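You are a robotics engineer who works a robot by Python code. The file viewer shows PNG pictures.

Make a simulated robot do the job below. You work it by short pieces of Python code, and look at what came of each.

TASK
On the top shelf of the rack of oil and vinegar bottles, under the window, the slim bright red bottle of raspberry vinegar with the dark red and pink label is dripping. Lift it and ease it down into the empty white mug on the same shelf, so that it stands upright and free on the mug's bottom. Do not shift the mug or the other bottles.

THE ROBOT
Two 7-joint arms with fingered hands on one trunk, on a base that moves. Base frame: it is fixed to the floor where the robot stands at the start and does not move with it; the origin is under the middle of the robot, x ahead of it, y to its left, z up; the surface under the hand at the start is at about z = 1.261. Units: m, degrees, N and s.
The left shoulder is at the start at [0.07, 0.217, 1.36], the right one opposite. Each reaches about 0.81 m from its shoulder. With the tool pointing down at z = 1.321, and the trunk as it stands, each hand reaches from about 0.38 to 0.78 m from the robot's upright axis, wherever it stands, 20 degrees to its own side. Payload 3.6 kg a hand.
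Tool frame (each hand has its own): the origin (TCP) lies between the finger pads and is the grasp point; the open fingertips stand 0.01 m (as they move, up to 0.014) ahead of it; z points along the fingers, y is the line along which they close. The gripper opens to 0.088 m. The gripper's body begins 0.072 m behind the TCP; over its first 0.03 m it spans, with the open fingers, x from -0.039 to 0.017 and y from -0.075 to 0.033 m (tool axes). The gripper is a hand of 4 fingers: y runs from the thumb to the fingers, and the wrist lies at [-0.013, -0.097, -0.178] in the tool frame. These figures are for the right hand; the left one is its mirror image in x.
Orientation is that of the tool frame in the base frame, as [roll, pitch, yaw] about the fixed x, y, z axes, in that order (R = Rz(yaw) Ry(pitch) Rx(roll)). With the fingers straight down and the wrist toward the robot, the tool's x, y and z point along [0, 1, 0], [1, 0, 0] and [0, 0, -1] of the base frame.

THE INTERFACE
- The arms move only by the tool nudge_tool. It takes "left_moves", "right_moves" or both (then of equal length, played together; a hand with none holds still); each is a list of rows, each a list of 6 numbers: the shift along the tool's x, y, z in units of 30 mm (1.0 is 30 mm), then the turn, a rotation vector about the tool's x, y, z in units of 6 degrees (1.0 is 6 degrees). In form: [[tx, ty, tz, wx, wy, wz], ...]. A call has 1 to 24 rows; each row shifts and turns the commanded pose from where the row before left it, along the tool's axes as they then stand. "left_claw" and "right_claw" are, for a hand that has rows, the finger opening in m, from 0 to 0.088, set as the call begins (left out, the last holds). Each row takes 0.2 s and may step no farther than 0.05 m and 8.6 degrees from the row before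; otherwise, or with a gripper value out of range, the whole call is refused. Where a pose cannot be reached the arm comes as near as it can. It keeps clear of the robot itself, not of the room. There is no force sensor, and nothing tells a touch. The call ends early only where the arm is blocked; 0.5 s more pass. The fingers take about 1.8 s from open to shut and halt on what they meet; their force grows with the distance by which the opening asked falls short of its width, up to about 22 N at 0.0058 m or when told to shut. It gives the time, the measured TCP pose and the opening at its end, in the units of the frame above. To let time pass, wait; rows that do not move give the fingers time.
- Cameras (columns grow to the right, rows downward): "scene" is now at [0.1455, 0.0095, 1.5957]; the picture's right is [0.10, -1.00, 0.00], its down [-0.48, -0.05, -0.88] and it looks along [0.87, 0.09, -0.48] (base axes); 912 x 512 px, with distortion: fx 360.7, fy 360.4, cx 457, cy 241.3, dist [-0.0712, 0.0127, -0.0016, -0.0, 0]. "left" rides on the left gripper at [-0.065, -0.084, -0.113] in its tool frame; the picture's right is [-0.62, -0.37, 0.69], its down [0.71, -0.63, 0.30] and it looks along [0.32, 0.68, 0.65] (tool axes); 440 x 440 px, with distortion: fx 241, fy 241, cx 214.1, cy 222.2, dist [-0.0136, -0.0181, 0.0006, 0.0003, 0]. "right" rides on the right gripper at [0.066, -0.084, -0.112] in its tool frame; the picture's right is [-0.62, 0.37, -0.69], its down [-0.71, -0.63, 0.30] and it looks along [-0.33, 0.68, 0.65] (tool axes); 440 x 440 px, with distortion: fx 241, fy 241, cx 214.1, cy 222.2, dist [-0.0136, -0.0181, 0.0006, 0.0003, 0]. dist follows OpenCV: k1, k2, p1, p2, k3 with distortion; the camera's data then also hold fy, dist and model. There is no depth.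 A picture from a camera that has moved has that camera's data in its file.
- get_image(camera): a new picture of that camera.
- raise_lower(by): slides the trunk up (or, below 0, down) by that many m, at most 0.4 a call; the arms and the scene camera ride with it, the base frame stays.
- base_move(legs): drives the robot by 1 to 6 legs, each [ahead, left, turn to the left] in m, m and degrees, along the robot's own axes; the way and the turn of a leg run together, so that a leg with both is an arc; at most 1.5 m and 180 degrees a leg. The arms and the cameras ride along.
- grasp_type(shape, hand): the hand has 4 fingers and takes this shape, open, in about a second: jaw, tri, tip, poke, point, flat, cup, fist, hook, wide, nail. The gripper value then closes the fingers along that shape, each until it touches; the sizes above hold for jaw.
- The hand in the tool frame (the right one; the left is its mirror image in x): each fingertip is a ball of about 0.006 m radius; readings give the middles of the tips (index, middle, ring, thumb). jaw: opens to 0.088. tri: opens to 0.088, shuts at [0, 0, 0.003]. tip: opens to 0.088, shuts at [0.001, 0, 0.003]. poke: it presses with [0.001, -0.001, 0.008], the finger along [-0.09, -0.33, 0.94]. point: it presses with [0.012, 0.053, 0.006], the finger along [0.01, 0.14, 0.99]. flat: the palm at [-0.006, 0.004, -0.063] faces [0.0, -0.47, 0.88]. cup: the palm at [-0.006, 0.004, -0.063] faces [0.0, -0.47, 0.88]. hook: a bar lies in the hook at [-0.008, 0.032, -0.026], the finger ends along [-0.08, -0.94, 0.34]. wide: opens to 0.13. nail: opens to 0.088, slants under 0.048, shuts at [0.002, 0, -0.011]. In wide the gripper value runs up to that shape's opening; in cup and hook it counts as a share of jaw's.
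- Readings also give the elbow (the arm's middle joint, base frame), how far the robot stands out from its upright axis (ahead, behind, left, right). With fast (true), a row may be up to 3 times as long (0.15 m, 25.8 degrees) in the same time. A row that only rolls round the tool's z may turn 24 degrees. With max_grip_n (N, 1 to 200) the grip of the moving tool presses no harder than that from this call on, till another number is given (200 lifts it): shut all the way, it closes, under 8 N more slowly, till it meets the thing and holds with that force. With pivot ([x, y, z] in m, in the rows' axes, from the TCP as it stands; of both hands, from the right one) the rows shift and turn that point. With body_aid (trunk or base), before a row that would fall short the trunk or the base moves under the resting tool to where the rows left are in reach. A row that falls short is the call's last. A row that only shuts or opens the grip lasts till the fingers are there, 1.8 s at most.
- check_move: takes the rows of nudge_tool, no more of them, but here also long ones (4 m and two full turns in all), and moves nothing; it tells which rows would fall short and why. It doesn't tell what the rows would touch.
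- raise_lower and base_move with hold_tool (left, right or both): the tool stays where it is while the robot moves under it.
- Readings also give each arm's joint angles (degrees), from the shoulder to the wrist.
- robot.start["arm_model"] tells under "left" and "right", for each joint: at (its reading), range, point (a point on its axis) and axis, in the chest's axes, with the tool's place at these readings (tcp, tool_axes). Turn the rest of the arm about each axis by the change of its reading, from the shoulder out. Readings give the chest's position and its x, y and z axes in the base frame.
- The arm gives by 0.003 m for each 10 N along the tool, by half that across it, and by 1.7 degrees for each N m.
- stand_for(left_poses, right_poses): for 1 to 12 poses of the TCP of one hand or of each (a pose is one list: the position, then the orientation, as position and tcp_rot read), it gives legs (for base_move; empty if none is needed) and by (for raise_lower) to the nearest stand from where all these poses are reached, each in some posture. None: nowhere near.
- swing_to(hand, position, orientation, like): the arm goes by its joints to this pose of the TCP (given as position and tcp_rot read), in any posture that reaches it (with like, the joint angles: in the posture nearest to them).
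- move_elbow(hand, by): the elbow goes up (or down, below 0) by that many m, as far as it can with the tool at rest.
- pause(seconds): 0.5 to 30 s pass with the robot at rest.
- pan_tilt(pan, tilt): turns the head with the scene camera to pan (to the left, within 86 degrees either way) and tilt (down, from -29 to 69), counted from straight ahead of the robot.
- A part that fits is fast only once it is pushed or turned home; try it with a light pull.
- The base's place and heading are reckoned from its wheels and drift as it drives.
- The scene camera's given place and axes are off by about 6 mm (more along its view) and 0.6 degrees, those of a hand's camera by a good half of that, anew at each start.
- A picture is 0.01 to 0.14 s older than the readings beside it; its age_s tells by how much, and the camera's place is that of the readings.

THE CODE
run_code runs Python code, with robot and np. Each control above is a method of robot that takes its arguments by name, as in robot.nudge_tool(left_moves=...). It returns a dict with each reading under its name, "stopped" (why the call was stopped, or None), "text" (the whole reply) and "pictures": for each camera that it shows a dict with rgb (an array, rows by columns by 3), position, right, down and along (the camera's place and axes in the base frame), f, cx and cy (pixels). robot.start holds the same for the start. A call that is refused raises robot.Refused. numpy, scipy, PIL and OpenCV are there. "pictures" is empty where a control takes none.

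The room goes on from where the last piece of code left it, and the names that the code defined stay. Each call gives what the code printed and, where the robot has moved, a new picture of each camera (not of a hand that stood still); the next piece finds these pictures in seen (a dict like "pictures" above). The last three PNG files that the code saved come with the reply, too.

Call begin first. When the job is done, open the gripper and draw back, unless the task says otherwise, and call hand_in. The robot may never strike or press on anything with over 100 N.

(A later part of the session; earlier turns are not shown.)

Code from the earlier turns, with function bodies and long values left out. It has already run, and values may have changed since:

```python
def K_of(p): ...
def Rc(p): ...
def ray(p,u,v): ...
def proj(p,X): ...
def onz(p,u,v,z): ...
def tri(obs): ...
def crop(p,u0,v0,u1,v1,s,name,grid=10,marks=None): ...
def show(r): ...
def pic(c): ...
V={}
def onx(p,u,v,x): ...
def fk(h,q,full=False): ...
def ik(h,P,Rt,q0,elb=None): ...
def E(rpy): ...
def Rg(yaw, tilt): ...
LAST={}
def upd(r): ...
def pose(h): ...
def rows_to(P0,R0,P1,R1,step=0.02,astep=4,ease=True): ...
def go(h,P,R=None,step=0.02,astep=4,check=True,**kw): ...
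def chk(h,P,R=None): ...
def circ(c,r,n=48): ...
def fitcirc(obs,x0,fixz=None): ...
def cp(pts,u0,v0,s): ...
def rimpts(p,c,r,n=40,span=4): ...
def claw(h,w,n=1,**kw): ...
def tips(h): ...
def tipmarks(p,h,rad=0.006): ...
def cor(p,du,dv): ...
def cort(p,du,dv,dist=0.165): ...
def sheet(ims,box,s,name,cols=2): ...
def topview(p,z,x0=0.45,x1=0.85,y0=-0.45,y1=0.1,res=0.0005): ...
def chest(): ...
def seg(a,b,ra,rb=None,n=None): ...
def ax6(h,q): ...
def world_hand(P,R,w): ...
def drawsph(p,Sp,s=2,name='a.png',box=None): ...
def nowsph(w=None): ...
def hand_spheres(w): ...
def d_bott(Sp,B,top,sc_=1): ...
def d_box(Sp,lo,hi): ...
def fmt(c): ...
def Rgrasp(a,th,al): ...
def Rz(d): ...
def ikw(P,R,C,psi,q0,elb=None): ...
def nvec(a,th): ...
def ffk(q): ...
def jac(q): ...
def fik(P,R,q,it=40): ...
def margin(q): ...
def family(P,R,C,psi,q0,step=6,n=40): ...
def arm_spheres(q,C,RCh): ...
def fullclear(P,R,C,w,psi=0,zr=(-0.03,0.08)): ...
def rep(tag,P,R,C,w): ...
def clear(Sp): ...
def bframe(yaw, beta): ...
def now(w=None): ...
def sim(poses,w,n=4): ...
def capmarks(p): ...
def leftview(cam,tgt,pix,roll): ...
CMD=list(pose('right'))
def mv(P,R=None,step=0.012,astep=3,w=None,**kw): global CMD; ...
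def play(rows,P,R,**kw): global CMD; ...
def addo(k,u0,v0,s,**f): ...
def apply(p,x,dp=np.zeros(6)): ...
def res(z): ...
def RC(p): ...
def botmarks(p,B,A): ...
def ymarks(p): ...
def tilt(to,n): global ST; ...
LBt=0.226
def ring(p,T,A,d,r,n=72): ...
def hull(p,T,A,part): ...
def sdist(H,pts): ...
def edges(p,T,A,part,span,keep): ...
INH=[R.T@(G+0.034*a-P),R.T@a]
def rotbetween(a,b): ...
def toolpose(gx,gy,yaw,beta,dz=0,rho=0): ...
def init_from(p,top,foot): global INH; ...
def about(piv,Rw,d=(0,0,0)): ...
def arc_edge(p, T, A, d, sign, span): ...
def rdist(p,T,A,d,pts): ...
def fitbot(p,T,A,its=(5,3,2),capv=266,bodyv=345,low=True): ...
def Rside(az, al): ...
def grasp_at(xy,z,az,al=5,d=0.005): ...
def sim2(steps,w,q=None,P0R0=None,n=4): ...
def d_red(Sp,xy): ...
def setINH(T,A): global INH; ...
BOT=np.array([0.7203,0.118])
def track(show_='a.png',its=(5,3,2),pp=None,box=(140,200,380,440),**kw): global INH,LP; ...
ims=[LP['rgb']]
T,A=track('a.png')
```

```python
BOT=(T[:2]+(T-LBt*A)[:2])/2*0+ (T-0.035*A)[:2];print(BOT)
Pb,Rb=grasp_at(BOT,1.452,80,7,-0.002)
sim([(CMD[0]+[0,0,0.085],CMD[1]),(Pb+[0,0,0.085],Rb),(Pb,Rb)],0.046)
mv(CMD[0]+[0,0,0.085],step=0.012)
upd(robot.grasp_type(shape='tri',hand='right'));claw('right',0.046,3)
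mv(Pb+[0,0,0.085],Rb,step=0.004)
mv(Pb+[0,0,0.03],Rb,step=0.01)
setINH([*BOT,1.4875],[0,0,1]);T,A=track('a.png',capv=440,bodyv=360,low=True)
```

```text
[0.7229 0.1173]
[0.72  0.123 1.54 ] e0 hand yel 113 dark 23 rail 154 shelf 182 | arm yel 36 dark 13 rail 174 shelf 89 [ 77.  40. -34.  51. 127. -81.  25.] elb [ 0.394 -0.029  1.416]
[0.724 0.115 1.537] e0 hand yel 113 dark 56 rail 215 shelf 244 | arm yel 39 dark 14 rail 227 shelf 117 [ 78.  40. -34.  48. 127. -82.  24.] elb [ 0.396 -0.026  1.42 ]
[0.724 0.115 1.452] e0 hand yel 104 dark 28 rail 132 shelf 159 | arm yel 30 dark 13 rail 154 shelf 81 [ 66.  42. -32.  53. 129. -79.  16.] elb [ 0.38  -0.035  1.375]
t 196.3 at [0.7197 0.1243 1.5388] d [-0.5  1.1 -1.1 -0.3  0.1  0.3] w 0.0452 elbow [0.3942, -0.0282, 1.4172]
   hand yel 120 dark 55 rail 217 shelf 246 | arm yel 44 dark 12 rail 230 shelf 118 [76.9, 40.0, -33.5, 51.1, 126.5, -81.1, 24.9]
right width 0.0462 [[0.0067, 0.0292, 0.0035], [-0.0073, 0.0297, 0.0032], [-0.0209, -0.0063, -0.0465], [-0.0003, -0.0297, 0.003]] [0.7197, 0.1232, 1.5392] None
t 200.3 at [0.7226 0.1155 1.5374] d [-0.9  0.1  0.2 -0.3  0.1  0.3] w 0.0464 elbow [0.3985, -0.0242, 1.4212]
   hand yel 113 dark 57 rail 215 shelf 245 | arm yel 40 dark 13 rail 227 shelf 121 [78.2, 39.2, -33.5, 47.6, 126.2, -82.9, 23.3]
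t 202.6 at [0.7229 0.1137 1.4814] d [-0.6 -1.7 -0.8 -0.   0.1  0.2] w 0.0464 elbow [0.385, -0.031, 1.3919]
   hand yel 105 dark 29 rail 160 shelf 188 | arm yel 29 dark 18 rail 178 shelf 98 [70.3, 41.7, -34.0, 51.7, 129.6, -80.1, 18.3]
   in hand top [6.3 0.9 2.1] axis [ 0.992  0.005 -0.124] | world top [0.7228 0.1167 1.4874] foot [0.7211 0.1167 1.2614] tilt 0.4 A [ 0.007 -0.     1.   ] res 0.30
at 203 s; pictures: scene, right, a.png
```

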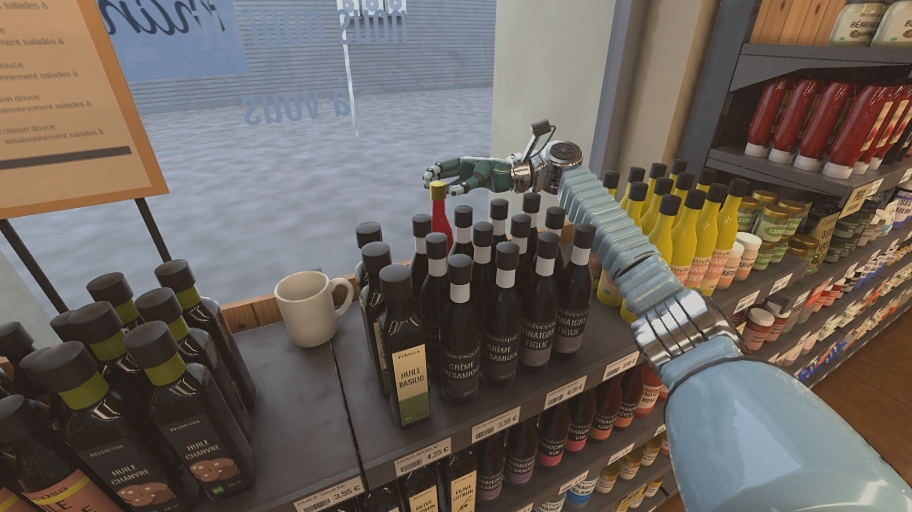

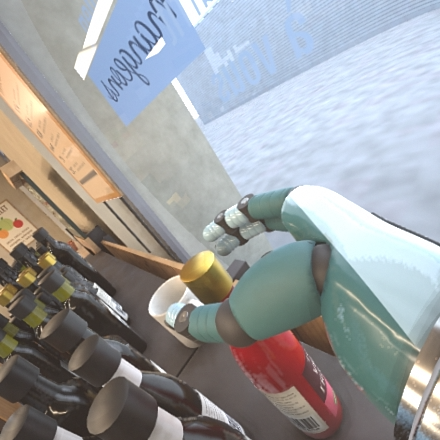

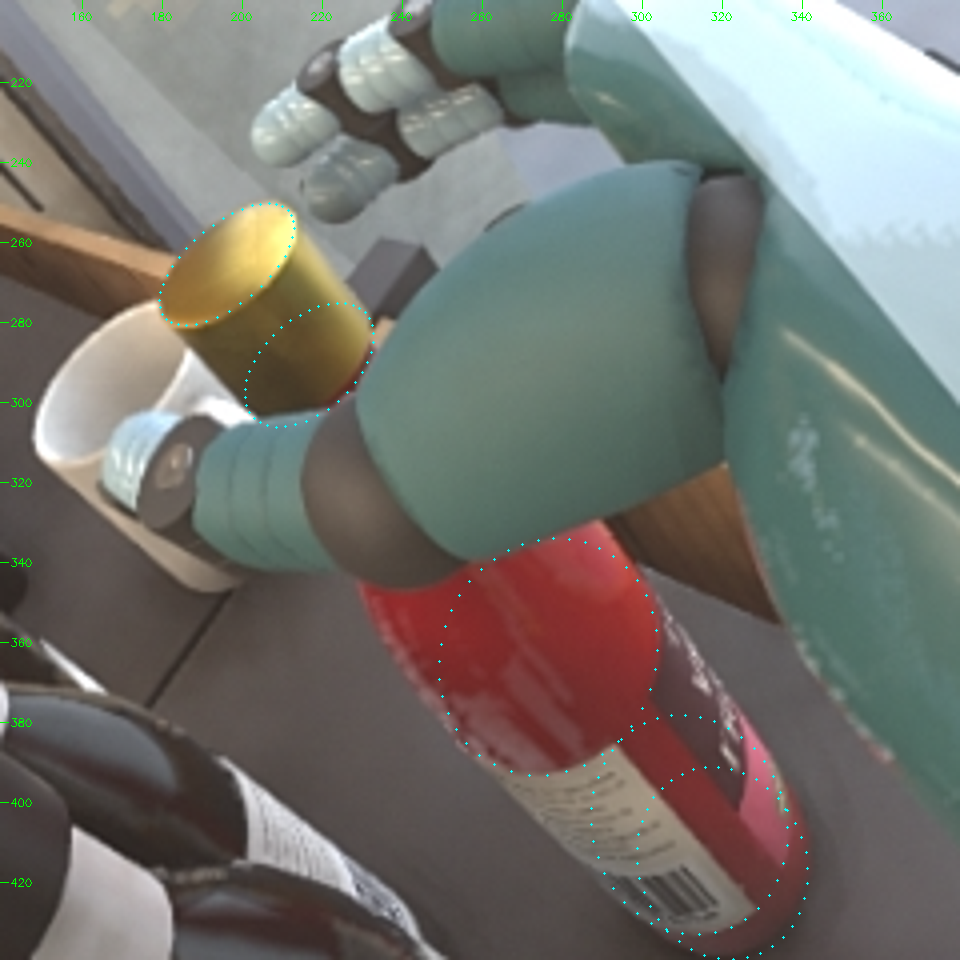

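```python
mv(Pb,Rb,step=0.008);setINH(T,A);T,A=track(None)
def neck_in_hand(): return INH[0]-INH[1]*INH[0][0]/INH[1][0]
nk=neck_in_hand();print('neck',nk*1e3)
mv(CMD[0]+CMD[1]@np.array([INH[0][0]-0.0352,nk[1],nk[2]-0.0015]),step=0.003);setINH(T,A);T,A=track(None,its=(3,2));print('neck',neck_in_hand()*1e3)
claw('right',0.030,2);claw('right',0.024,2);track(None,its=(3,2));print('neck',neck_in_hand()*1e3)
claw('right',0.015,4,max_grip_n=9);track(None);print('neck',neck_in_hand()*1e3)
upd(robot.pause(seconds=2));T,A=track('a.png');print(LAST['right_grip_width'],LAST['right_fingertips'],'neck',neck_in_hand()*1e3)
```

```text
t 204.2 at [0.7227 0.116  1.4533] d [-0.8  0.6  1.1 -0.   0.1  0.2] w 0.0464 elbow [0.3784, -0.0333, 1.3789]
   hand yel 104 dark 27 rail 133 shelf 160 | arm yel 31 dark 13 rail 154 shelf 84 [66.3, 41.8, -33.1, 52.9, 129.9, -79.2, 15.7]
   in hand top [33.7  1.1 -1.7] axis [ 0.992  0.01  -0.125] | world top [0.723  0.1187 1.487 ] foot [0.7202 0.1185 1.261 ] tilt 0.7 A [0.012 0.001 1.   ] res 0.38
neck [0.     0.7566 2.5379]
t 204.6 at [0.7235 0.116  1.4517] d [-0.5 -0.5  1.1 -0.3 -0.1  0.4] w 0.0464 elbow [0.381, -0.0332, 1.3779]
   hand yel 104 dark 29 rail 131 shelf 159 | arm yel 31 dark 13 rail 153 shelf 84 [66.2, 41.8, -33.1, 52.9, 129.9, -79.2, 15.6]
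   in hand top [34.8  0.8 -2.6] axis [ 0.991  0.011 -0.134] | world top [0.7237 0.118  1.4865] foot [0.7207 0.1186 1.2605] tilt 0.8 A [ 0.013 -0.003  1.   ] res 0.39
neck [0.     0.376  2.0695]
right width 0.0302 [[0.0068, 0.0211, 0.0042], [-0.0085, 0.02, 0.0029], [-0.0209, -0.0063, -0.0465], [-0.0003, -0.0205, 0.0019]] [0.7235, 0.116, 1.4518] None
right width 0.0257 [[0.0074, 0.0186, 0.0022], [-0.0071, 0.0175, 0.0015], [-0.0216, -0.0054, -0.05], [0.0, -0.0162, 0.0022]] [0.724, 0.1165, 1.4516] None
   in hand top [35.  -0.3 -3.6] axis [ 0.991  0.011 -0.132] | world top [0.7235 0.1173 1.4867] foot [0.7205 0.1175 1.2608] tilt 0.7 A [ 0.013 -0.001  1.   ] res 0.37
neck [ 0.     -0.6871  1.0872]
right width 0.0241 [[0.0075, 0.0177, 0.003], [-0.0069, 0.0172, 0.0023], [-0.021, -0.0038, -0.0536], [0.0, -0.0162, 0.0022]] [0.724, 0.1163, 1.4515] None
   in hand top [35.2 -0.6 -3.9] axis [ 0.991  0.008 -0.133] | world top [0.7233 0.1167 1.4869] foot [0.7207 0.1174 1.2609] tilt 0.7 A [ 0.011 -0.003  1.   ] res 0.37
neck [ 0.     -0.8778  0.8779]
   in hand top [35.1 -0.5 -3.7] axis [ 0.991  0.008 -0.132] | world top [0.7233 0.117  1.4868] foot [0.7208 0.1173 1.2608] tilt 0.7 A [ 0.011 -0.001  1.   ] res 0.36
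0.0238 [[0.0075, 0.0177, 0.003], [-0.0069, 0.0172, 0.0023], [-0.021, -0.0034, -0.0549], [0.0, -0.0162, 0.0022]] neck [ 0.     -0.7921  1.0248]
at 210 s; pictures: scene, right, a.png
```

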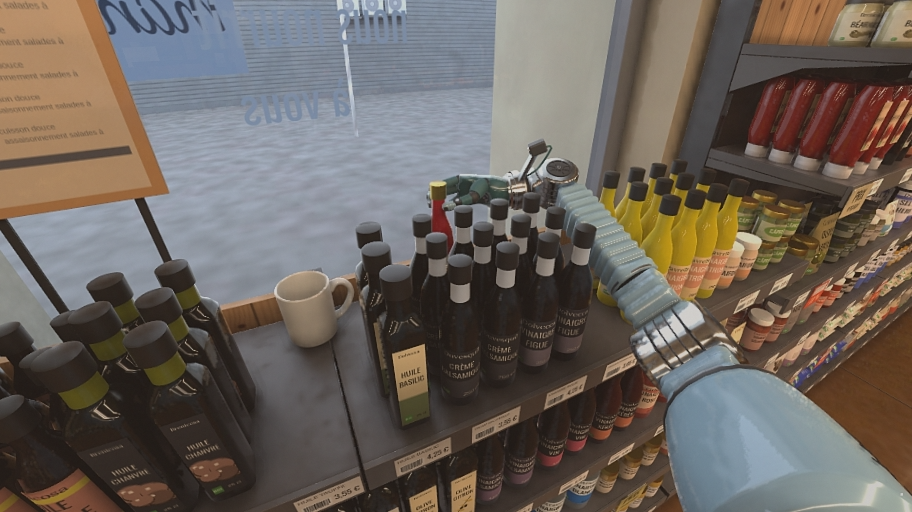

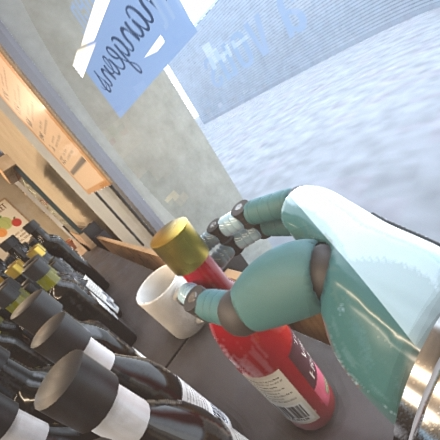

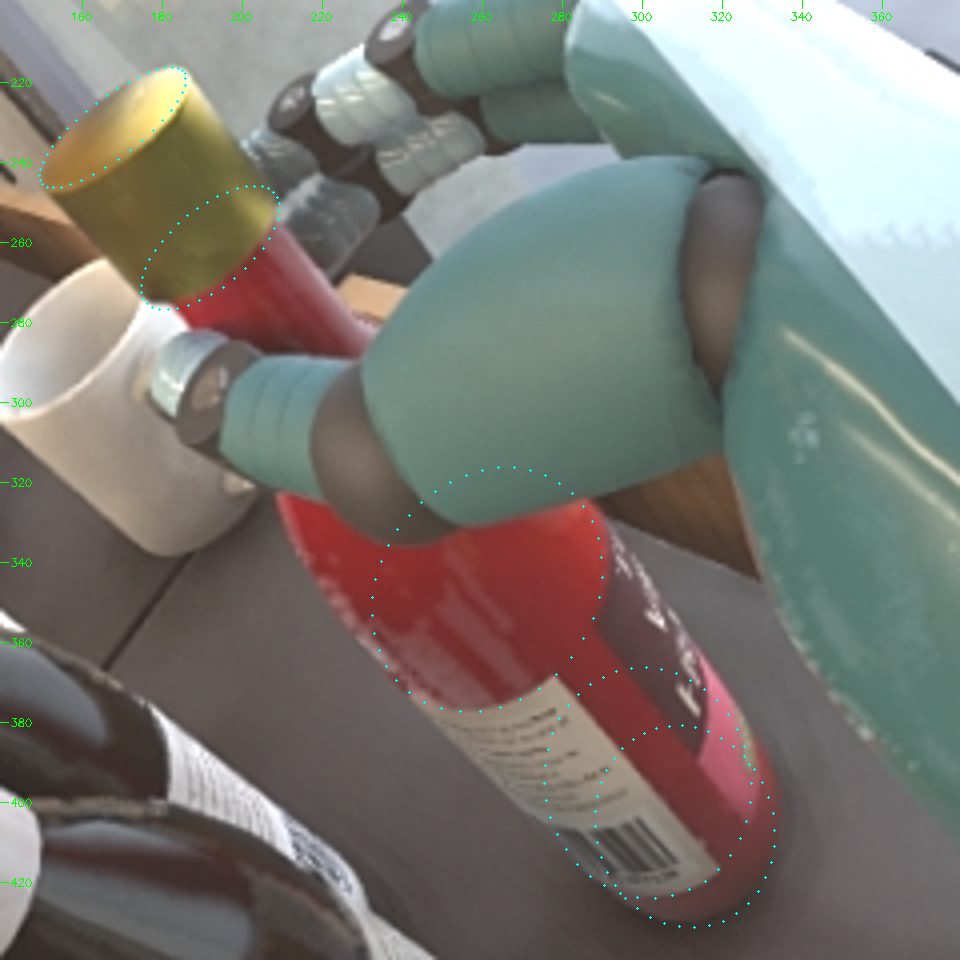

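```python
ZSTAND=CMD[0][2];IN0=[INH[0].copy(),INH[1].copy()]
mv(CMD[0]+[0,0,0.006],step=0.002);track(None);ims=[LP['rgb']];print(LAST['right_fingertips'],'neck',neck_in_hand()*1e3)
for i in range(6):
    nk=neck_in_hand()
    if LAST['right_grip_width']<0.019 or abs(nk[2]-0.001)>0.003: print('abort');mv(CMD[0]-[0,0,0.005]);break
    upd(robot.pause(seconds=0.5 if i<2 else 2.5));print(LAST['time_s'],LAST['right_grip_width'],LAST['right_fingertips']);T,A=track(None,its=(3,2));ims.append(LP['rgb'])
sheet([ims[0],ims[-1]],(140,200,380,440),3,'a.png')
```

```text
t 212.0 at [0.7244 0.1165 1.4554] d [ 0.4  0.  -1.2 -0.3  0.   0.2] w 0.0221 elbow [0.3807, -0.0309, 1.3797]
   hand yel 106 dark 29 rail 135 shelf 163 | arm yel 31 dark 13 rail 155 shelf 85 [67.0, 41.5, -33.1, 52.3, 129.6, -79.6, 16.0]
   in hand top [33.2 -0.6 -2.8] axis [ 0.992  0.016 -0.126] | world top [0.7234 0.1177 1.4887] foot [0.7196 0.1161 1.2628] tilt 1.1 A [0.017 0.007 1.   ] res 0.27
[[0.0075, 0.0169, 0.0034], [-0.0061, 0.0173, 0.0035], [-0.021, -0.0034, -0.0549], [-0.0014, -0.0154, 0.0019]] neck [ 0.     -1.127   1.4612]
212.5 0.0218 [[0.0075, 0.0169, 0.0034], [-0.0061, 0.0173, 0.0035], [-0.021, -0.0034, -0.0549], [-0.0014, -0.0154, 0.0019]]
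   in hand top [33.1 -1.3 -2.8] axis [ 0.991  0.008 -0.134] | world top [0.7228 0.1176 1.4887] foot [0.7201 0.1184 1.2627] tilt 0.7 A [ 0.012 -0.004  1.   ] res 0.35
213.0 0.0218 [[0.0075, 0.0169, 0.0034], [-0.0061, 0.0173, 0.0035], [-0.021, -0.0034, -0.0549], [0.0004, -0.0161, 0.0019]]
   in hand top [33.3 -1.1 -3.2] axis [ 0.992  0.021 -0.127] | world top [0.7232 0.1173 1.4888] foot [0.7181 0.1156 1.2628] tilt 1.3 A [0.022 0.007 1.   ] res 0.43
215.5 0.0218 [[0.0075, 0.0169, 0.0034], [-0.0061, 0.0173, 0.0035], [-0.021, -0.0034, -0.0549], [0.0004, -0.0161, 0.0019]]
   in hand top [33.1 -1.5 -3.4] axis [ 0.991  0.015 -0.133] | world top [0.7228 0.117  1.4887] foot [0.7188 0.117  1.2627] tilt 1.0 A [0.018 0.    1.   ] res 0.28
218.0 0.0218 [[0.0075, 0.0169, 0.0034], [-0.0061, 0.0173, 0.0035], [-0.021, -0.0034, -0.0549], [0.0004, -0.0161, 0.0019]]
   in hand top [33.1 -1.4 -3.3] axis [ 0.991  0.015 -0.131] | world top [0.7228 0.117  1.4887] foot [0.7189 0.1167 1.2627] tilt 1.0 A [0.017 0.002 1.   ] res 0.29
220.5 0.0211 [[0.0072, 0.0171, 0.0038], [-0.0081, 0.0168, 0.0026], [-0.021, -0.0034, -0.0549], [0.0004, -0.0161, 0.0019]]
   in hand top [32.7 -1.6 -3.6] axis [ 0.992  0.022 -0.124] | world top [0.7227 0.1167 1.4883] foot [0.7178 0.1142 1.2624] tilt 1.4 A [0.022 0.011 1.   ] res 0.25
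223.0 0.0209 [[0.0076, 0.0158, 0.004], [-0.0071, 0.0163, 0.003], [-0.021, -0.0034, -0.0549], [0.0004, -0.0161, 0.0019]]
   in hand top [32.7 -1.7 -3.1] axis [ 0.992  0.014 -0.127] | world top [0.7225 0.1171 1.4883] foot [0.719  0.116  1.2623] tilt 0.9 A [0.016 0.005 1.   ] res 0.33
at 223 s; pictures: scene, right, a.png
```

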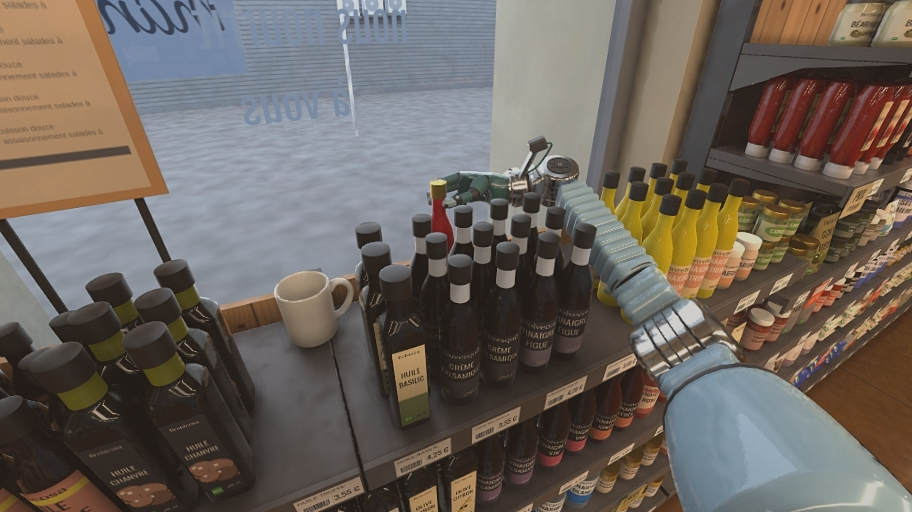

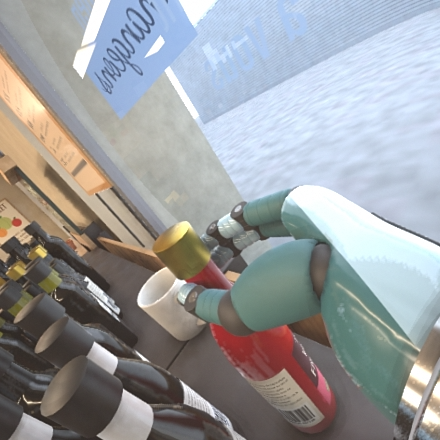

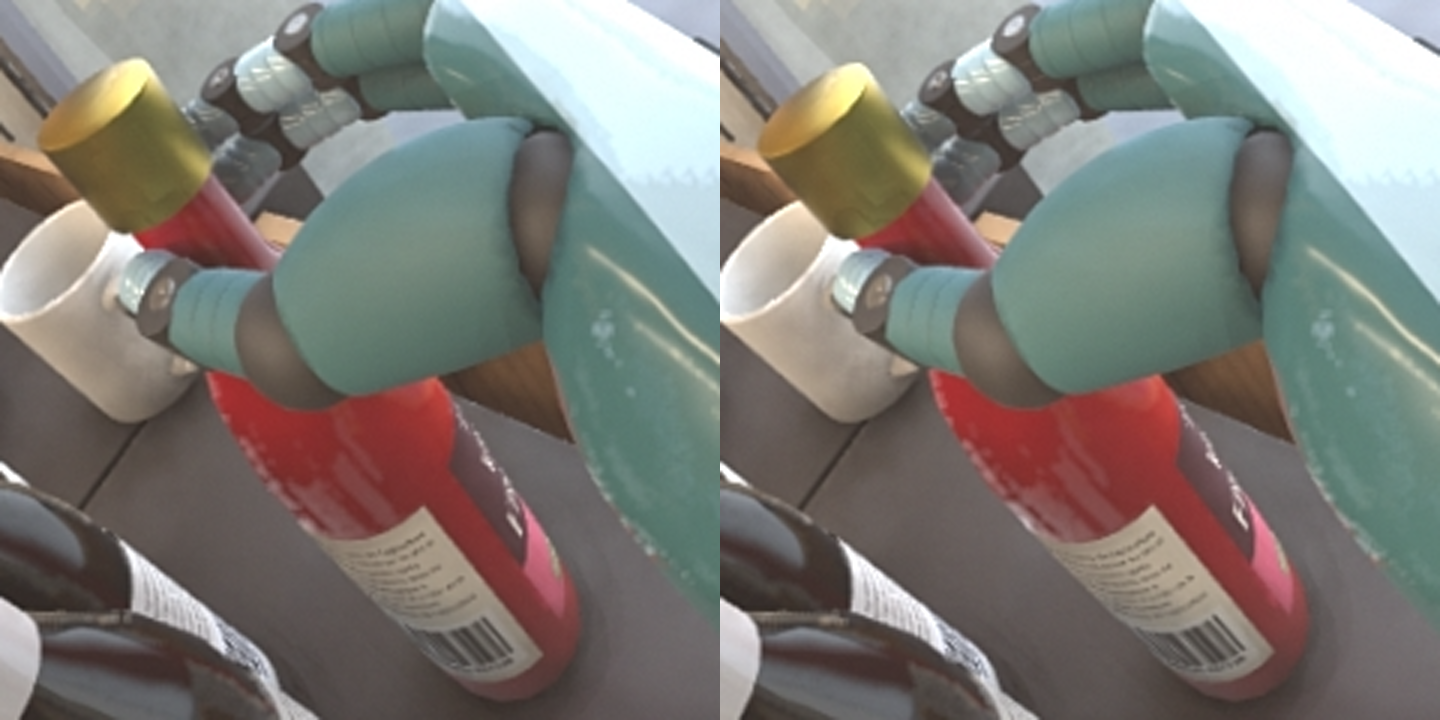

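```python
mv(CMD[0]+[0,0,0.002],step=0.002)
for i in range(7):
    nk=neck_in_hand()
    if LAST['right_grip_width']<0.018 or abs(nk[2]-0.001)>0.003: print('abort');mv(CMD[0]-[0,0,0.005]);break
    upd(robot.pause(seconds=2.5));print(LAST['time_s'],LAST['right_grip_width'],LAST['right_fingertips']);T,A=track(None,its=(3,2));ims.append(LP['rgb'])
sheet([ims[0],ims[-1]],(140,200,380,440),3,'a.png')
```

```text
t 223.9 at [0.7235 0.1167 1.4579] d [-0.5  0.2 -0.7 -0.3  0.   0.3] w 0.0209 elbow [0.3791, -0.0332, 1.3796]
   hand yel 106 dark 28 rail 137 shelf 165 | arm yel 31 dark 13 rail 157 shelf 85 [67.0, 41.7, -33.1, 52.8, 129.6, -79.4, 16.3]
226.4 0.0209 [[0.0076, 0.0158, 0.004], [-0.0071, 0.0163, 0.003], [-0.021, -0.0034, -0.0549], [0.0004, -0.0171, 0.0023]]
   in hand top [31.  -0.5 -2.6] axis [ 0.992  0.017 -0.129] | world top [0.7226 0.1176 1.4891] foot [0.7183 0.1165 1.2631] tilt 1.1 A [0.019 0.005 1.   ] res 0.28
228.9 0.0208 [[0.0076, 0.0158, 0.004], [-0.0071, 0.0163, 0.003], [-0.021, -0.0034, -0.0549], [0.0004, -0.0171, 0.0023]]
   in hand top [30.4 -0.9 -2.9] axis [ 0.991  0.014 -0.132] | world top [0.7223 0.1172 1.4886] foot [0.7185 0.1171 1.2626] tilt 1.0 A [0.017 0.    1.   ] res 0.31
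231.4 0.0208 [[0.0076, 0.0158, 0.004], [-0.0071, 0.0163, 0.003], [-0.021, -0.0034, -0.0549], [0.0004, -0.0171, 0.0023]]
   in hand top [30.3 -1.  -2.9] axis [ 0.991  0.012 -0.131] | world top [0.7222 0.1171 1.4884] foot [0.7189 0.117  1.2625] tilt 0.9 A [0.015 0.    1.   ] res 0.31
233.9 0.02 [[0.0078, 0.0156, 0.0037], [-0.0076, 0.0159, 0.0034], [-0.021, -0.0034, -0.0549], [0.0013, -0.0172, 0.0018]]
   in hand top [30.5 -0.6 -2.9] axis [ 0.992  0.026 -0.124] | world top [0.7226 0.1173 1.4886] foot [0.7166 0.1146 1.2627] tilt 1.6 A [0.026 0.012 1.   ] res 0.38
236.4 0.02 [[0.0078, 0.0156, 0.0037], [-0.0076, 0.0159, 0.0034], [-0.021, -0.0034, -0.0549], [0.0013, -0.0172, 0.0018]]
   in hand top [30.5 -0.6 -2.5] axis [ 0.992  0.029 -0.119] | world top [0.7225 0.1176 1.4886] foot [0.7165 0.1136 1.2627] tilt 1.8 A [0.027 0.018 0.999] res 0.39
238.9 0.0211 [[0.0063, 0.0155, 0.0035], [-0.0076, 0.0159, 0.0034], [-0.021, -0.0034, -0.0549], [-0.0008, -0.0173, 0.0024]]
   in hand top [29.5 -0.6 -2.7] axis [ 0.992  0.021 -0.126] | world top [0.7225 0.1173 1.4876] foot [0.7176 0.1154 1.2617] tilt 1.3 A [0.022 0.009 1.   ] res 0.31
241.4 0.0211 [[0.0063, 0.0155, 0.0035], [-0.0076, 0.0159, 0.0034], [-0.021, -0.0034, -0.0549], [-0.0008, -0.0173, 0.0024]]
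   in hand top [29.5 -0.7 -2.7] axis [ 0.992  0.021 -0.126] | world top [0.7225 0.1173 1.4876] foot [0.7176 0.1155 1.2616] tilt 1.3 A [0.022 0.008 1.   ] res 0.29
at 241 s; pictures: scene, a.png
```

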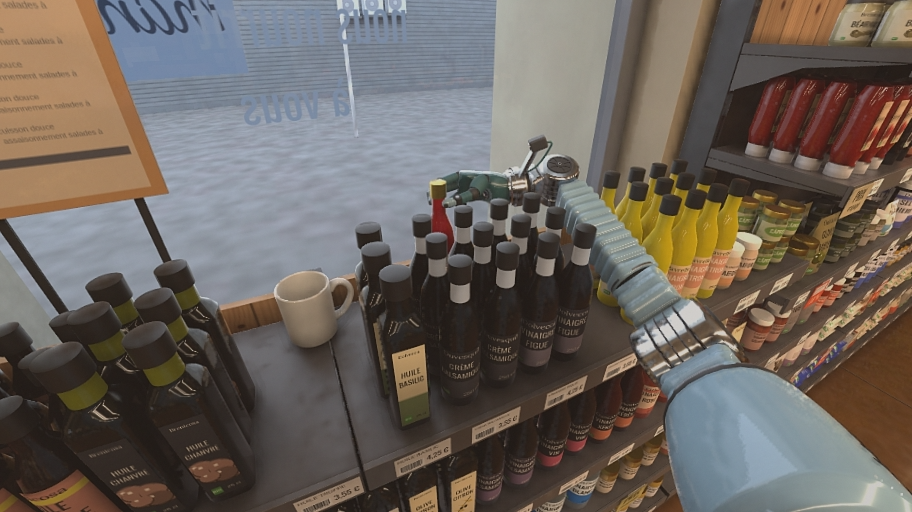

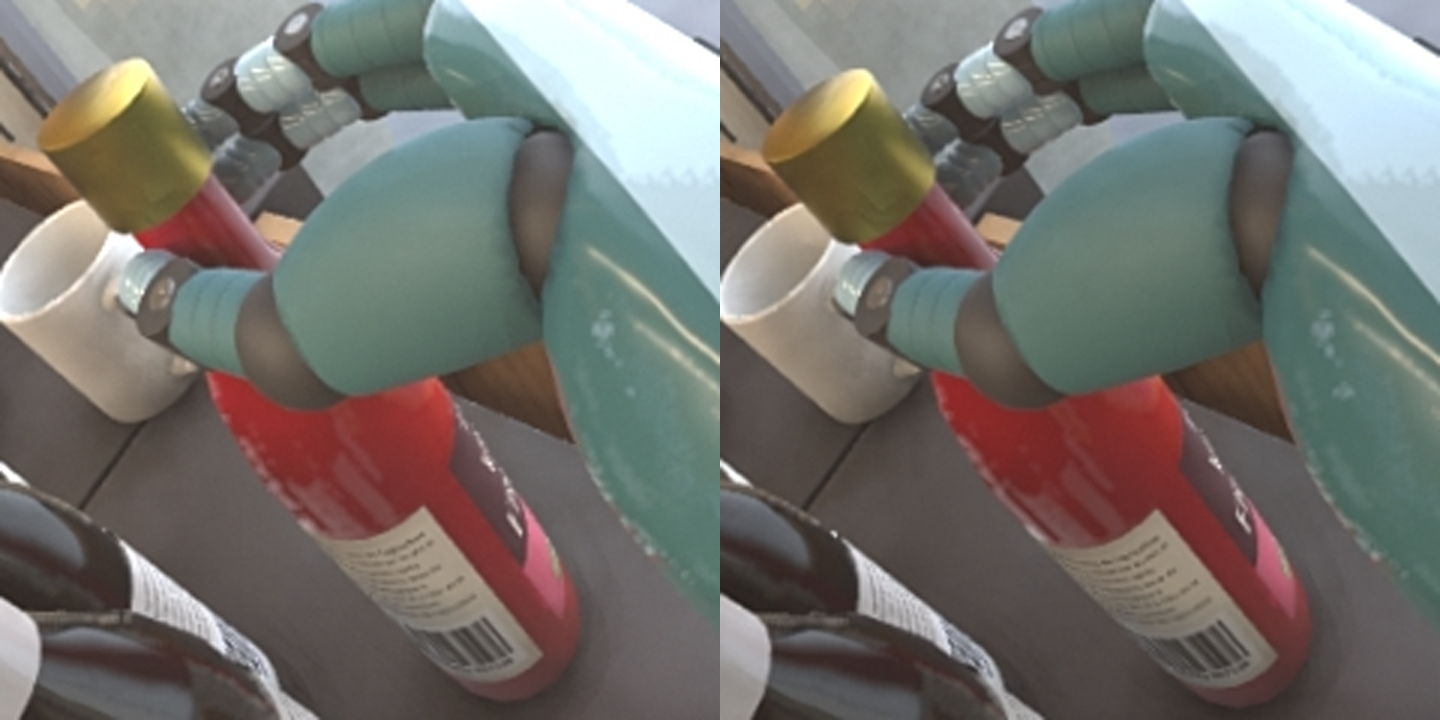

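```python
mv(CMD[0]-[0,0,0.004],step=0.002)
claw('right',0.025,3);claw('right',0.034,2);upd(robot.pause(seconds=0.8));T,A=track(None)
mv([CMD[0][0],CMD[0][1],ZSTAND-0.001],step=0.003);setINH(T,A);T,A=track(None,its=(3,2));nk=neck_in_hand();print('neck',nk*1e3)
mv(CMD[0]+CMD[1]@np.array([0,nk[1]-0.0004,nk[2]-0.002]),step=0.003);setINH(T,A);T,A=track(None,its=(3,2));print('neck',neck_in_hand()*1e3)
claw('right',0.029,2);claw('right',0.024,2)
claw('right',0.015,4,max_grip_n=14);track(None);print('neck',neck_in_hand()*1e3)
for i in range(2):
    upd(robot.pause(seconds=1));T,A=track('a.png',its=(3,2));print(LAST['right_grip_width'],LAST['right_fingertips'],'neck',neck_in_hand()*1e3)
```

```text
t 242.6 at [0.7229 0.1167 1.4564] d [-1.1  0.2  1.8 -0.1 -0.1  0.2] w 0.0211 elbow [0.3813, -0.0315, 1.3826]
   hand yel 106 dark 27 rail 136 shelf 163 | arm yel 32 dark 12 rail 156 shelf 85 [66.7, 41.5, -32.9, 52.5, 129.6, -79.4, 15.8]
right width 0.0259 [[0.0059, 0.0177, 0.0031], [-0.0083, 0.0172, 0.0026], [-0.021, -0.0034, -0.0549], [-0.0004, -0.0182, 0.0015]] [0.7227, 0.1169, 1.456] None
right width 0.0336 [[0.0075, 0.0231, 0.0027], [-0.0077, 0.0227, 0.0027], [-0.0213, -0.0059, -0.0473], [0.0, -0.024, 0.0026]] [0.7228, 0.1168, 1.4559] None
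   in hand top [29.4 -2.2 -3.8] axis [ 0.991  0.007 -0.132] | world top [0.7207 0.1161 1.4856] foot [0.7183 0.117  1.2596] tilt 0.7 A [ 0.011 -0.004  1.   ] res 0.29
t 246.1 at [0.7255 0.1173 1.4486] d [ 1.5  0.8 -1.  -0.1  0.1  0.2] w 0.0336 elbow [0.3835, -0.0299, 1.3772]
   hand yel 105 dark 30 rail 128 shelf 156 | arm yel 32 dark 10 rail 150 shelf 82 [66.3, 41.2, -32.9, 52.0, 129.4, -79.4, 15.2]
   in hand top [36.7 -4.4 -4.8] axis [ 0.992  0.009 -0.127] | world top [0.7215 0.1158 1.4856] foot [0.7188 0.1156 1.2596] tilt 0.7 A [0.012 0.001 1.   ] res 0.31
neck [ 0.     -4.6927 -0.0619]
t 246.9 at [0.7204 0.1132 1.4495] d [ 0.6  0.3 -0.4 -0.1  0.1  0.2] w 0.0336 elbow [0.3785, -0.0385, 1.3784]
   hand yel 100 dark 26 rail 130 shelf 156 | arm yel 27 dark 15 rail 153 shelf 82 [65.3, 42.3, -32.3, 53.5, 129.8, -79.5, 15.6]
   in hand top [36.7  2.4 -2.5] axis [ 0.992  0.013 -0.126] | world top [0.7221 0.1159 1.4863] foot [0.7187 0.1153 1.2603] tilt 0.9 A [0.015 0.003 1.   ] res 0.37
neck [0.     1.9346 2.1502]
right width 0.0294 [[0.0075, 0.0204, 0.0033], [-0.0079, 0.0208, 0.0024], [-0.0212, -0.0063, -0.0463], [-0.0001, -0.0194, 0.0021]] [0.7214, 0.1129, 1.4492] None
right width 0.024 [[0.0063, 0.018, 0.0027], [-0.0068, 0.0183, 0.0023], [-0.021, -0.0056, -0.0513], [-0.0004, -0.0149, 0.0022]] [0.7214, 0.1129, 1.4492] None
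right width 0.022 [[0.0065, 0.0165, 0.0032], [-0.0068, 0.0168, 0.0038], [-0.0211, -0.0046, -0.0548], [-0.0004, -0.0149, 0.0022]] [0.7211, 0.1129, 1.4492] None
   in hand top [37.2  0.5 -1.9] axis [ 0.992  0.01  -0.126] | world top [0.7208 0.1157 1.4864] foot [0.7178 0.1152 1.2604] tilt 0.8 A [0.013 0.002 1.   ] res 0.38
neck [0.     0.1216 2.8061]
   in hand top [37.2  0.3 -2.1] axis [ 0.992  0.01  -0.126] | world top [0.7209 0.1156 1.4864] foot [0.7178 0.1152 1.2604] tilt 0.8 A [0.014 0.002 1.   ] res 0.46
0.022 [[0.0065, 0.0165, 0.0032], [-0.0068, 0.0168, 0.0038], [-0.0211, -0.0046, -0.0548], [-0.0004, -0.0149, 0.0022]] neck [ 0.     -0.0823  2.6496]
   in hand top [37.2  0.5 -1.9] axis [ 0.992  0.011 -0.126] | world top [0.721  0.1157 1.4864] foot [0.7178 0.1152 1.2604] tilt 0.8 A [0.014 0.002 1.   ] res 0.47
0.022 [[0.0065, 0.0165, 0.0032], [-0.0068, 0.0168, 0.0038], [-0.0211, -0.0046, -0.0548], [-0.0004, -0.0149, 0.0022]] neck [0.     0.1179 2.7741]
at 252 s; pictures: scene, right, a.png
```

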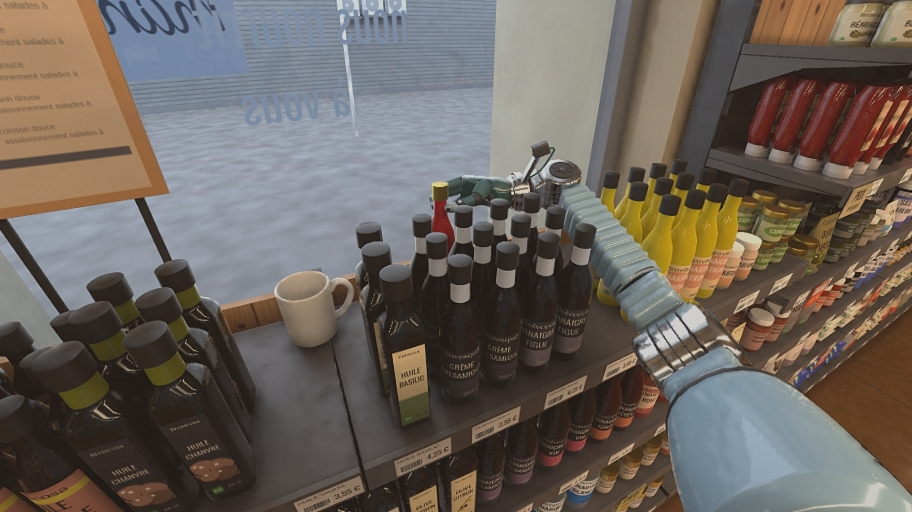

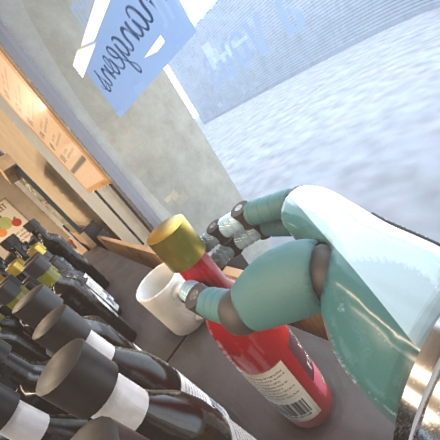

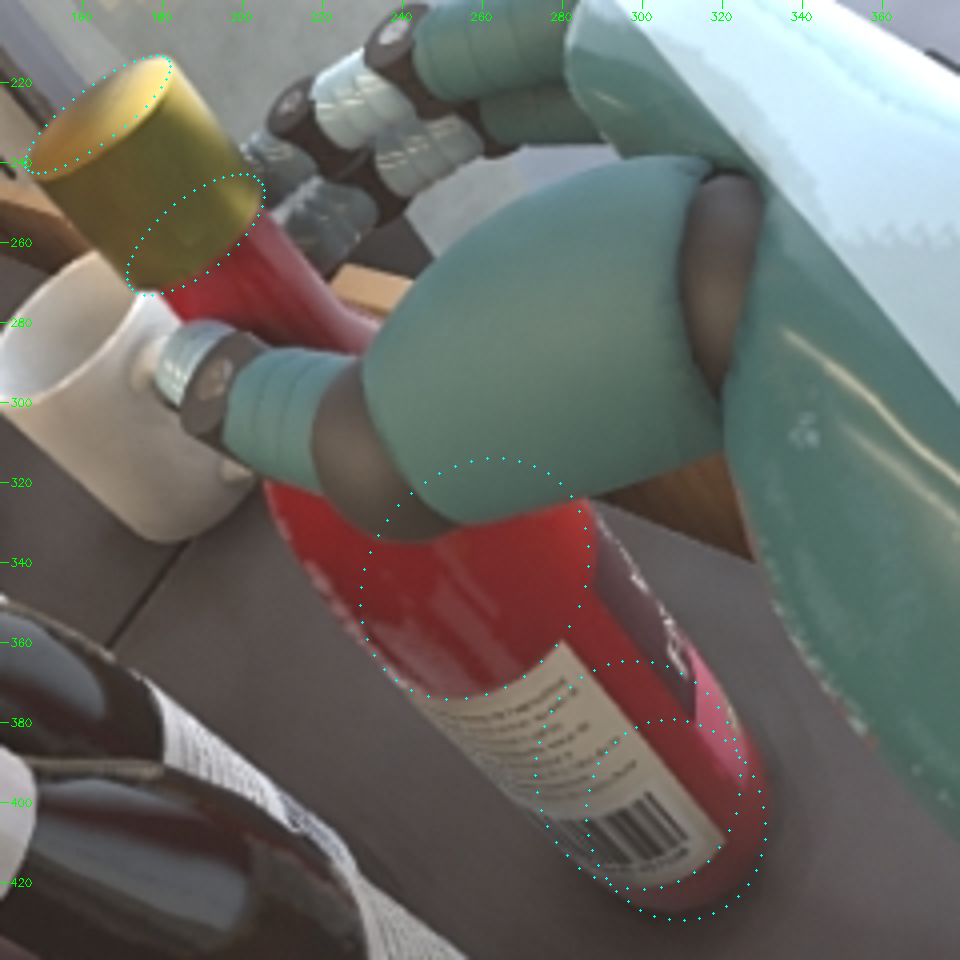

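```python
claw('right',0.029,3);upd(robot.pause(seconds=0.5))
mv(CMD[0]+CMD[1]@np.array([0,0.0003,0.0018]),step=0.003);setINH(T,A)
claw('right',0.024,2);claw('right',0.015,4,max_grip_n=14);track(None);print('neck',neck_in_hand()*1e3)
ZSTAND=CMD[0][2]
mv(CMD[0]+[0,0,0.007],step=0.002);track(None);ims=[LP['rgb']];print('neck',neck_in_hand()*1e3)
for i in range(9):
    nk=neck_in_hand()
    if LAST['right_grip_width']<0.0175 or nk[2]>0.0036 or nk[2]<-0.002: print('abort');mv(CMD[0]-[0,0,0.006]);claw('right',0.026,2);break
    upd(robot.pause(seconds=0.5 if i<3 else 2.5));T,A=track(None,its=(3,2));print(LAST['time_s'],LAST['right_grip_width'],LAST['right_fingertips'],'neck',neck_in_hand()*1e3);ims.append(LP['rgb'])
sheet([ims[0],ims[-1]],(130,200,370,440),3,'a.png')
```

```text
right width 0.0274 [[0.0072, 0.0204, 0.0038], [-0.0072, 0.0205, 0.0031], [-0.0208, -0.0069, -0.046], [0.0003, -0.0213, 0.0032]] [0.7209, 0.1127, 1.4493] None
t 254.8 at [0.7202 0.1143 1.4506] d [ 0.7 -0.4  0.9 -0.1  0.1  0.1] w 0.0275 elbow [0.3767, -0.0363, 1.3788]
   hand yel 101 dark 25 rail 131 shelf 158 | arm yel 28 dark 15 rail 153 shelf 82 [65.1, 42.4, -32.3, 54.0, 129.8, -79.2, 15.8]
right width 0.0234 [[0.0077, 0.0184, 0.004], [-0.0073, 0.0183, 0.0028], [-0.0208, -0.0069, -0.046], [0.0001, -0.019, 0.003]] [0.7202, 0.1148, 1.4505] None
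right width 0.021 [[0.0087, 0.0162, 0.0026], [-0.0073, 0.0159, 0.0025], [-0.0207, -0.005, -0.0542], [0.0003, -0.0154, 0.0017]] [0.7193, 0.1142, 1.4489] None
   in hand top [36.8 -0.1 -2.7] axis [ 0.992  0.003 -0.128] | world top [0.7187 0.116  1.4857] foot [0.717  0.1164 1.2598] tilt 0.4 A [ 0.008 -0.002  1.   ] res 0.47
neck [ 0.     -0.254   2.0416]
t 259.8 at [0.7179 0.1148 1.4568] d [-1.6  0.1  0.1 -0.2  0.2  0.2] w 0.0207 elbow [0.3793, -0.0361, 1.3798]
   hand yel 102 dark 23 rail 138 shelf 164 | arm yel 29 dark 16 rail 161 shelf 84 [65.4, 42.8, -32.1, 55.3, 129.7, -78.9, 17.1]
   in hand top [35.5 -0.6 -2.2] axis [ 0.992 -0.014 -0.127] | world top [0.7167 0.1167 1.4923] foot [0.7188 0.1183 1.2663] tilt 0.7 A [-0.009 -0.007  1.   ] res 0.43
neck [ 0.     -0.1012  2.3355]
   in hand top [35.4 -0.6 -2.2] axis [ 0.992 -0.015 -0.129] | world top [0.7168 0.1167 1.492 ] foot [0.7188 0.1188 1.266 ] tilt 0.7 A [-0.009 -0.009  1.   ] res 0.36
260.3 0.0207 [[0.0062, 0.0158, 0.0031], [-0.0073, 0.0159, 0.0025], [-0.0207, -0.0025, -0.0549], [-0.0017, -0.0164, 0.0021]] neck [ 0.     -0.0591  2.3919]
   in hand top [35.5 -0.6 -2.2] axis [ 0.991 -0.014 -0.13 ] | world top [0.7167 0.1169 1.4921] foot [0.7185 0.1191 1.2661] tilt 0.7 A [-0.008 -0.01   1.   ] res 0.38
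260.8 0.0207 [[0.0062, 0.0158, 0.0031], [-0.0073, 0.0159, 0.0025], [-0.0207, -0.0025, -0.0549], [-0.0017, -0.0164, 0.0021]] neck [ 0.     -0.0724  2.4175]
   in hand top [35.4 -0.6 -2.1] axis [ 0.992 -0.014 -0.128] | world top [0.7167 0.1169 1.492 ] foot [0.7188 0.1186 1.266 ] tilt 0.7 A [-0.009 -0.008  1.   ] res 0.40
261.3 0.0207 [[0.0062, 0.0158, 0.0031], [-0.0073, 0.0159, 0.0025], [-0.0207, -0.0025, -0.0549], [-0.0017, -0.0164, 0.0021]] neck [ 0.     -0.0741  2.4336]
   in hand top [35.6  0.3 -1.3] axis [ 0.994 -0.006 -0.113] | world top [0.7173 0.1181 1.492 ] foot [0.7186 0.116  1.2661] tilt 0.6 A [-0.006  0.009  1.   ] res 0.50
263.8 0.0203 [[0.0062, 0.0158, 0.0031], [-0.0073, 0.0159, 0.0025], [-0.0207, -0.0025, -0.0549], [0.0002, -0.0159, 0.0018]] neck [0.     0.5088 2.7589]
   in hand top [35.6  0.2 -1.5] axis [ 0.993 -0.007 -0.114] | world top [0.7172 0.1178 1.4921] foot [0.7186 0.116  1.2661] tilt 0.6 A [-0.006  0.008  1.   ] res 0.49
266.3 0.0203 [[0.0062, 0.0158, 0.0031], [-0.0073, 0.0159, 0.0025], [-0.0207, -0.0025, -0.0549], [0.0002, -0.0159, 0.0018]] neck [0.     0.4001 2.6286]
   in hand top [35.6  0.2 -1.3] axis [ 0.994 -0.007 -0.113] | world top [0.7172 0.118  1.492 ] foot [0.7188 0.1161 1.2661] tilt 0.6 A [-0.007  0.008  1.   ] res 0.44
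268.8 0.0203 [[0.0062, 0.0158, 0.0031], [-0.0073, 0.0159, 0.0025], [-0.0207, -0.0025, -0.0549], [0.0002, -0.0159, 0.0018]] neck [0.     0.4924 2.7712]
   in hand top [35.5  0.1 -1.3] axis [ 0.994 -0.009 -0.113] | world top [0.7171 0.1179 1.492 ] foot [0.7189 0.1161 1.266 ] tilt 0.7 A [-0.008  0.008  1.   ] res 0.41
271.3 0.0204 [[0.0062, 0.0158, 0.0031], [-0.0073, 0.0159, 0.0025], [-0.0207, -0.0025, -0.0549], [0.0002, -0.0159, 0.0018]] neck [0.     0.3822 2.7984]
   in hand top [35.5  0.1 -1.3] axis [ 0.993 -0.011 -0.115] | world top [0.7171 0.1179 1.492 ] foot [0.7193 0.1165 1.266 ] tilt 0.7 A [-0.01   0.006  1.   ] res 0.49
273.8 0.0204 [[0.0062, 0.0158, 0.0031], [-0.0073, 0.0159, 0.0025], [-0.0207, -0.0025, -0.0549], [0.0002, -0.0159, 0.0018]] neck [0.     0.4495 2.797 ]
   in hand top [35.5 -0.  -1.4] axis [ 0.993 -0.012 -0.114] | world top [0.717  0.1178 1.492 ] foot [0.7196 0.1165 1.2661] tilt 0.7 A [-0.011  0.006  1.   ] res 0.38
276.3 0.0204 [[0.0062, 0.0158, 0.0031], [-0.0073, 0.0159, 0.0025], [-0.0207, -0.0025, -0.0549], [0.0002, -0.0159, 0.0018]] neck [0.     0.4322 2.7132]
at 276 s; pictures: scene, right, a.png
```

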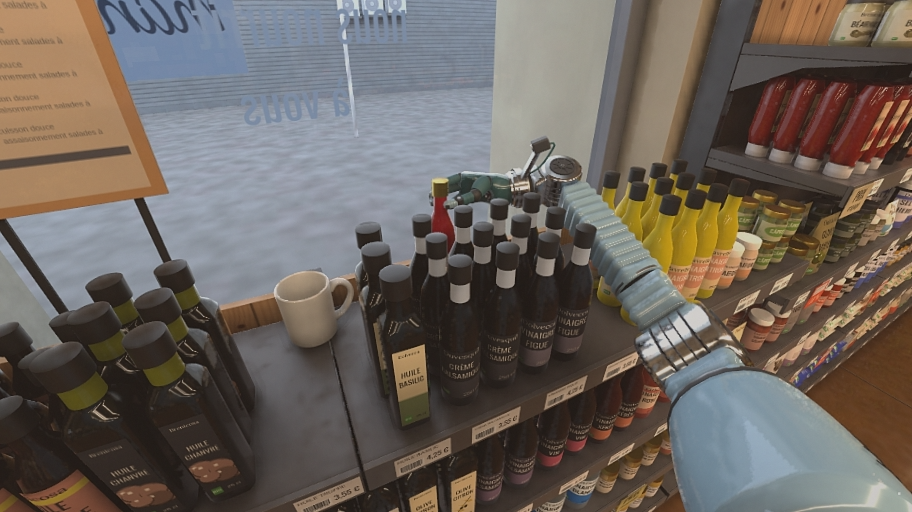

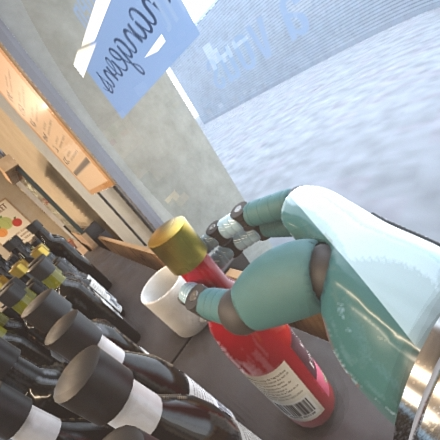

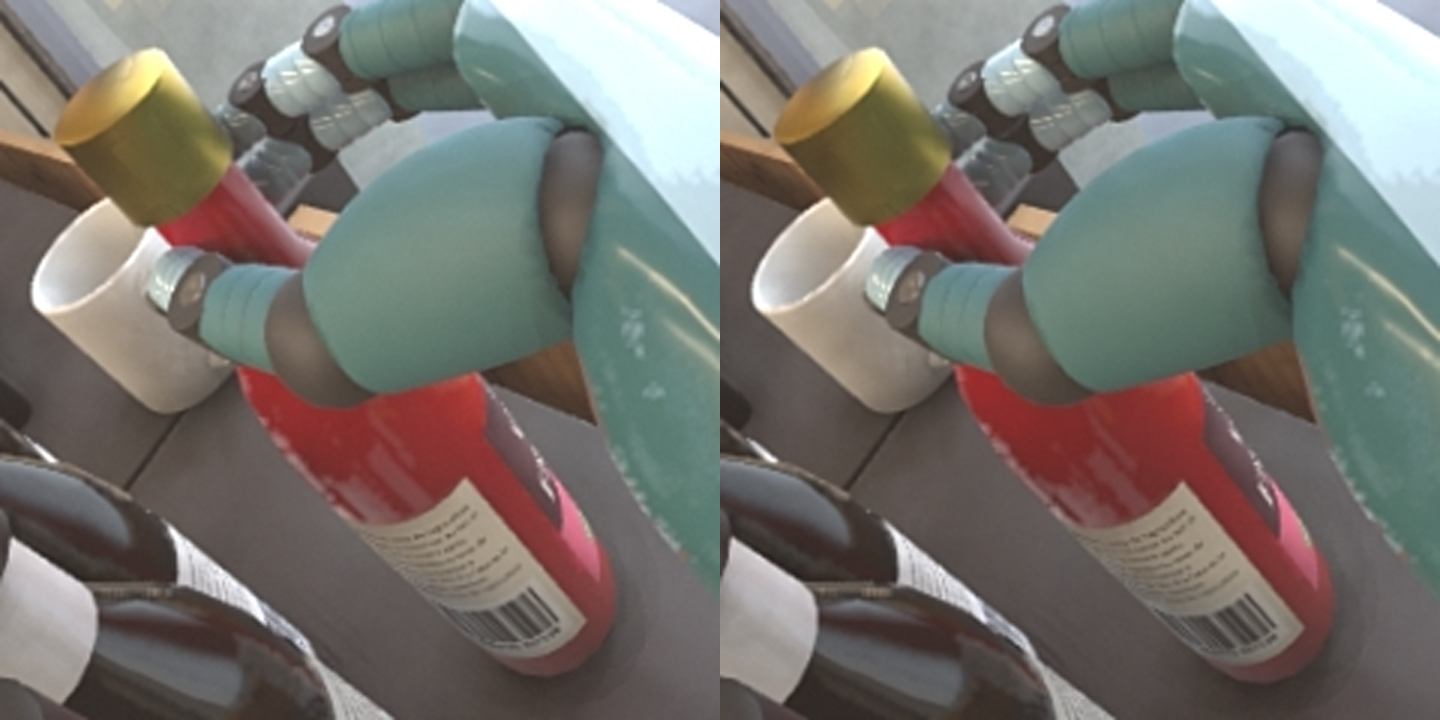

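```python
x=np.array([0.733,0.345,1.356,0.038]);u1=RC(V['u1'])
print(proj(u1,x[:3]))
for it,sp in enumerate((4,3,2)):
    ob=[(RC(V[k]),rimpts(RC(V[k]),x[:3],x[3],span=sp)) for k in ('m1','m2','m3')]
    pu=np.array(rimpts(u1,x[:3],x[3],span=sp,n=60));c_=proj(u1,x[:3])[0];ob.append((u1,pu[pu[:,1]>c_[1]-3]))
    x,e=fitcirc(ob,x)
print('rim',x,e);MUG2=x
def mugmarks(p,x,zb=1.262): return np.vstack([proj(p,circ(x[:3],x[3])),proj(p,circ([x[0],x[1],zb+0.002],x[3]+0.0005))])
crop(u1,30,210,150,330,8,'a.png',marks=mugmarks(u1,x));p=RC(V['m3']);crop(p,40,185,160,305,8,'b.png',marks=mugmarks(p,x))
p=V['s11'];crop(p,255,250,375,370,8,'c.png',marks=mugmarks(cor(p,-1,2),x))
B_=np.array([0.718,0.117]);M=x[:2]
ga=lambda xy,z,az: grasp_at(xy,z,az,7,-0.0025)
sim2([ga(B_,1.52,80),ga(B_,1.585,76),ga(B_,1.595,55),ga(B_,1.595,25),ga(B_,1.585,0),ga(B_,1.585,0)+((-0.06,0.285,0),),ga([0.72,0.25],1.58,-2),ga(M,1.575,-4),ga(M,1.52,-4),ga(M,1.458,-4)],0.025)
```

```text
[[ 78.5217 247.031 ]]
rim [0.7339 0.3458 1.3563 0.038 ] 0.6003516167372978
[0.719 0.115 1.52 ] C [0.1  0.36] e0 hand 23 arm y29 d18 s91 [ 74.  41. -33.  52. 128. -81.  23.] elb [ 0.388 -0.033  1.408]
[0.719 0.115 1.585] C [0.1  0.36] e0 hand 52 arm y36 d20 s118 [ 82.  42. -34.  52. 125. -79.  31.] elb [ 0.391 -0.033  1.437]
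[0.718 0.115 1.595] C [0.1  0.36] e0 hand 88 arm y38 d32 s134 [ 74.  56. -36.  80. 115. -53.  52.] elb [ 0.338 -0.083  1.418]
[0.717 0.115 1.595] C [0.1  0.36] e0 hand 89 arm y61 d52 s164 [ 79.  69. -49. 106.  63. -41. 113.] elb [ 0.293 -0.112  1.439]
[0.716 0.116 1.585] C [0.1  0.36] e0 hand 79 arm y115 d52 s173 [ 81.  62. -53. 115.  28. -69. 142.] elb [ 0.323 -0.094  1.437]
[0.716 0.116 1.585] C [0.04 0.64] e0 hand 79 arm y173 d61 s204 [ 83.  69. -51.  69.  69. -34.  90.] elb [0.231 0.172 1.446]
[0.718 0.249 1.58 ] C [0.04 0.64] e0 hand 70 arm y271 d57 s223 [ 80.  68. -53.  92.  39. -46. 127.] elb [0.239 0.177 1.439]
[0.732 0.345 1.575] C [0.04 0.64] e0 hand 69 arm y349 d51 s193 [ 82.  56. -55.  96.  25. -59. 138.] elb [0.286 0.207 1.434]
[0.732 0.345 1.52 ] C [0.04 0.64] e0 hand 36 arm y361 d36 s177 [ 75.  59. -57. 100.  18. -56. 146.] elb [0.272 0.198 1.416]
[0.732 0.345 1.458] C [0.04 0.64] e0 hand 29 arm y360 d34 s143 [ 67.  61. -58. 102.  10. -53. 154.] elb [0.26  0.193 1.397]
at 276 s; pictures: a.png, b.png, c.png
```

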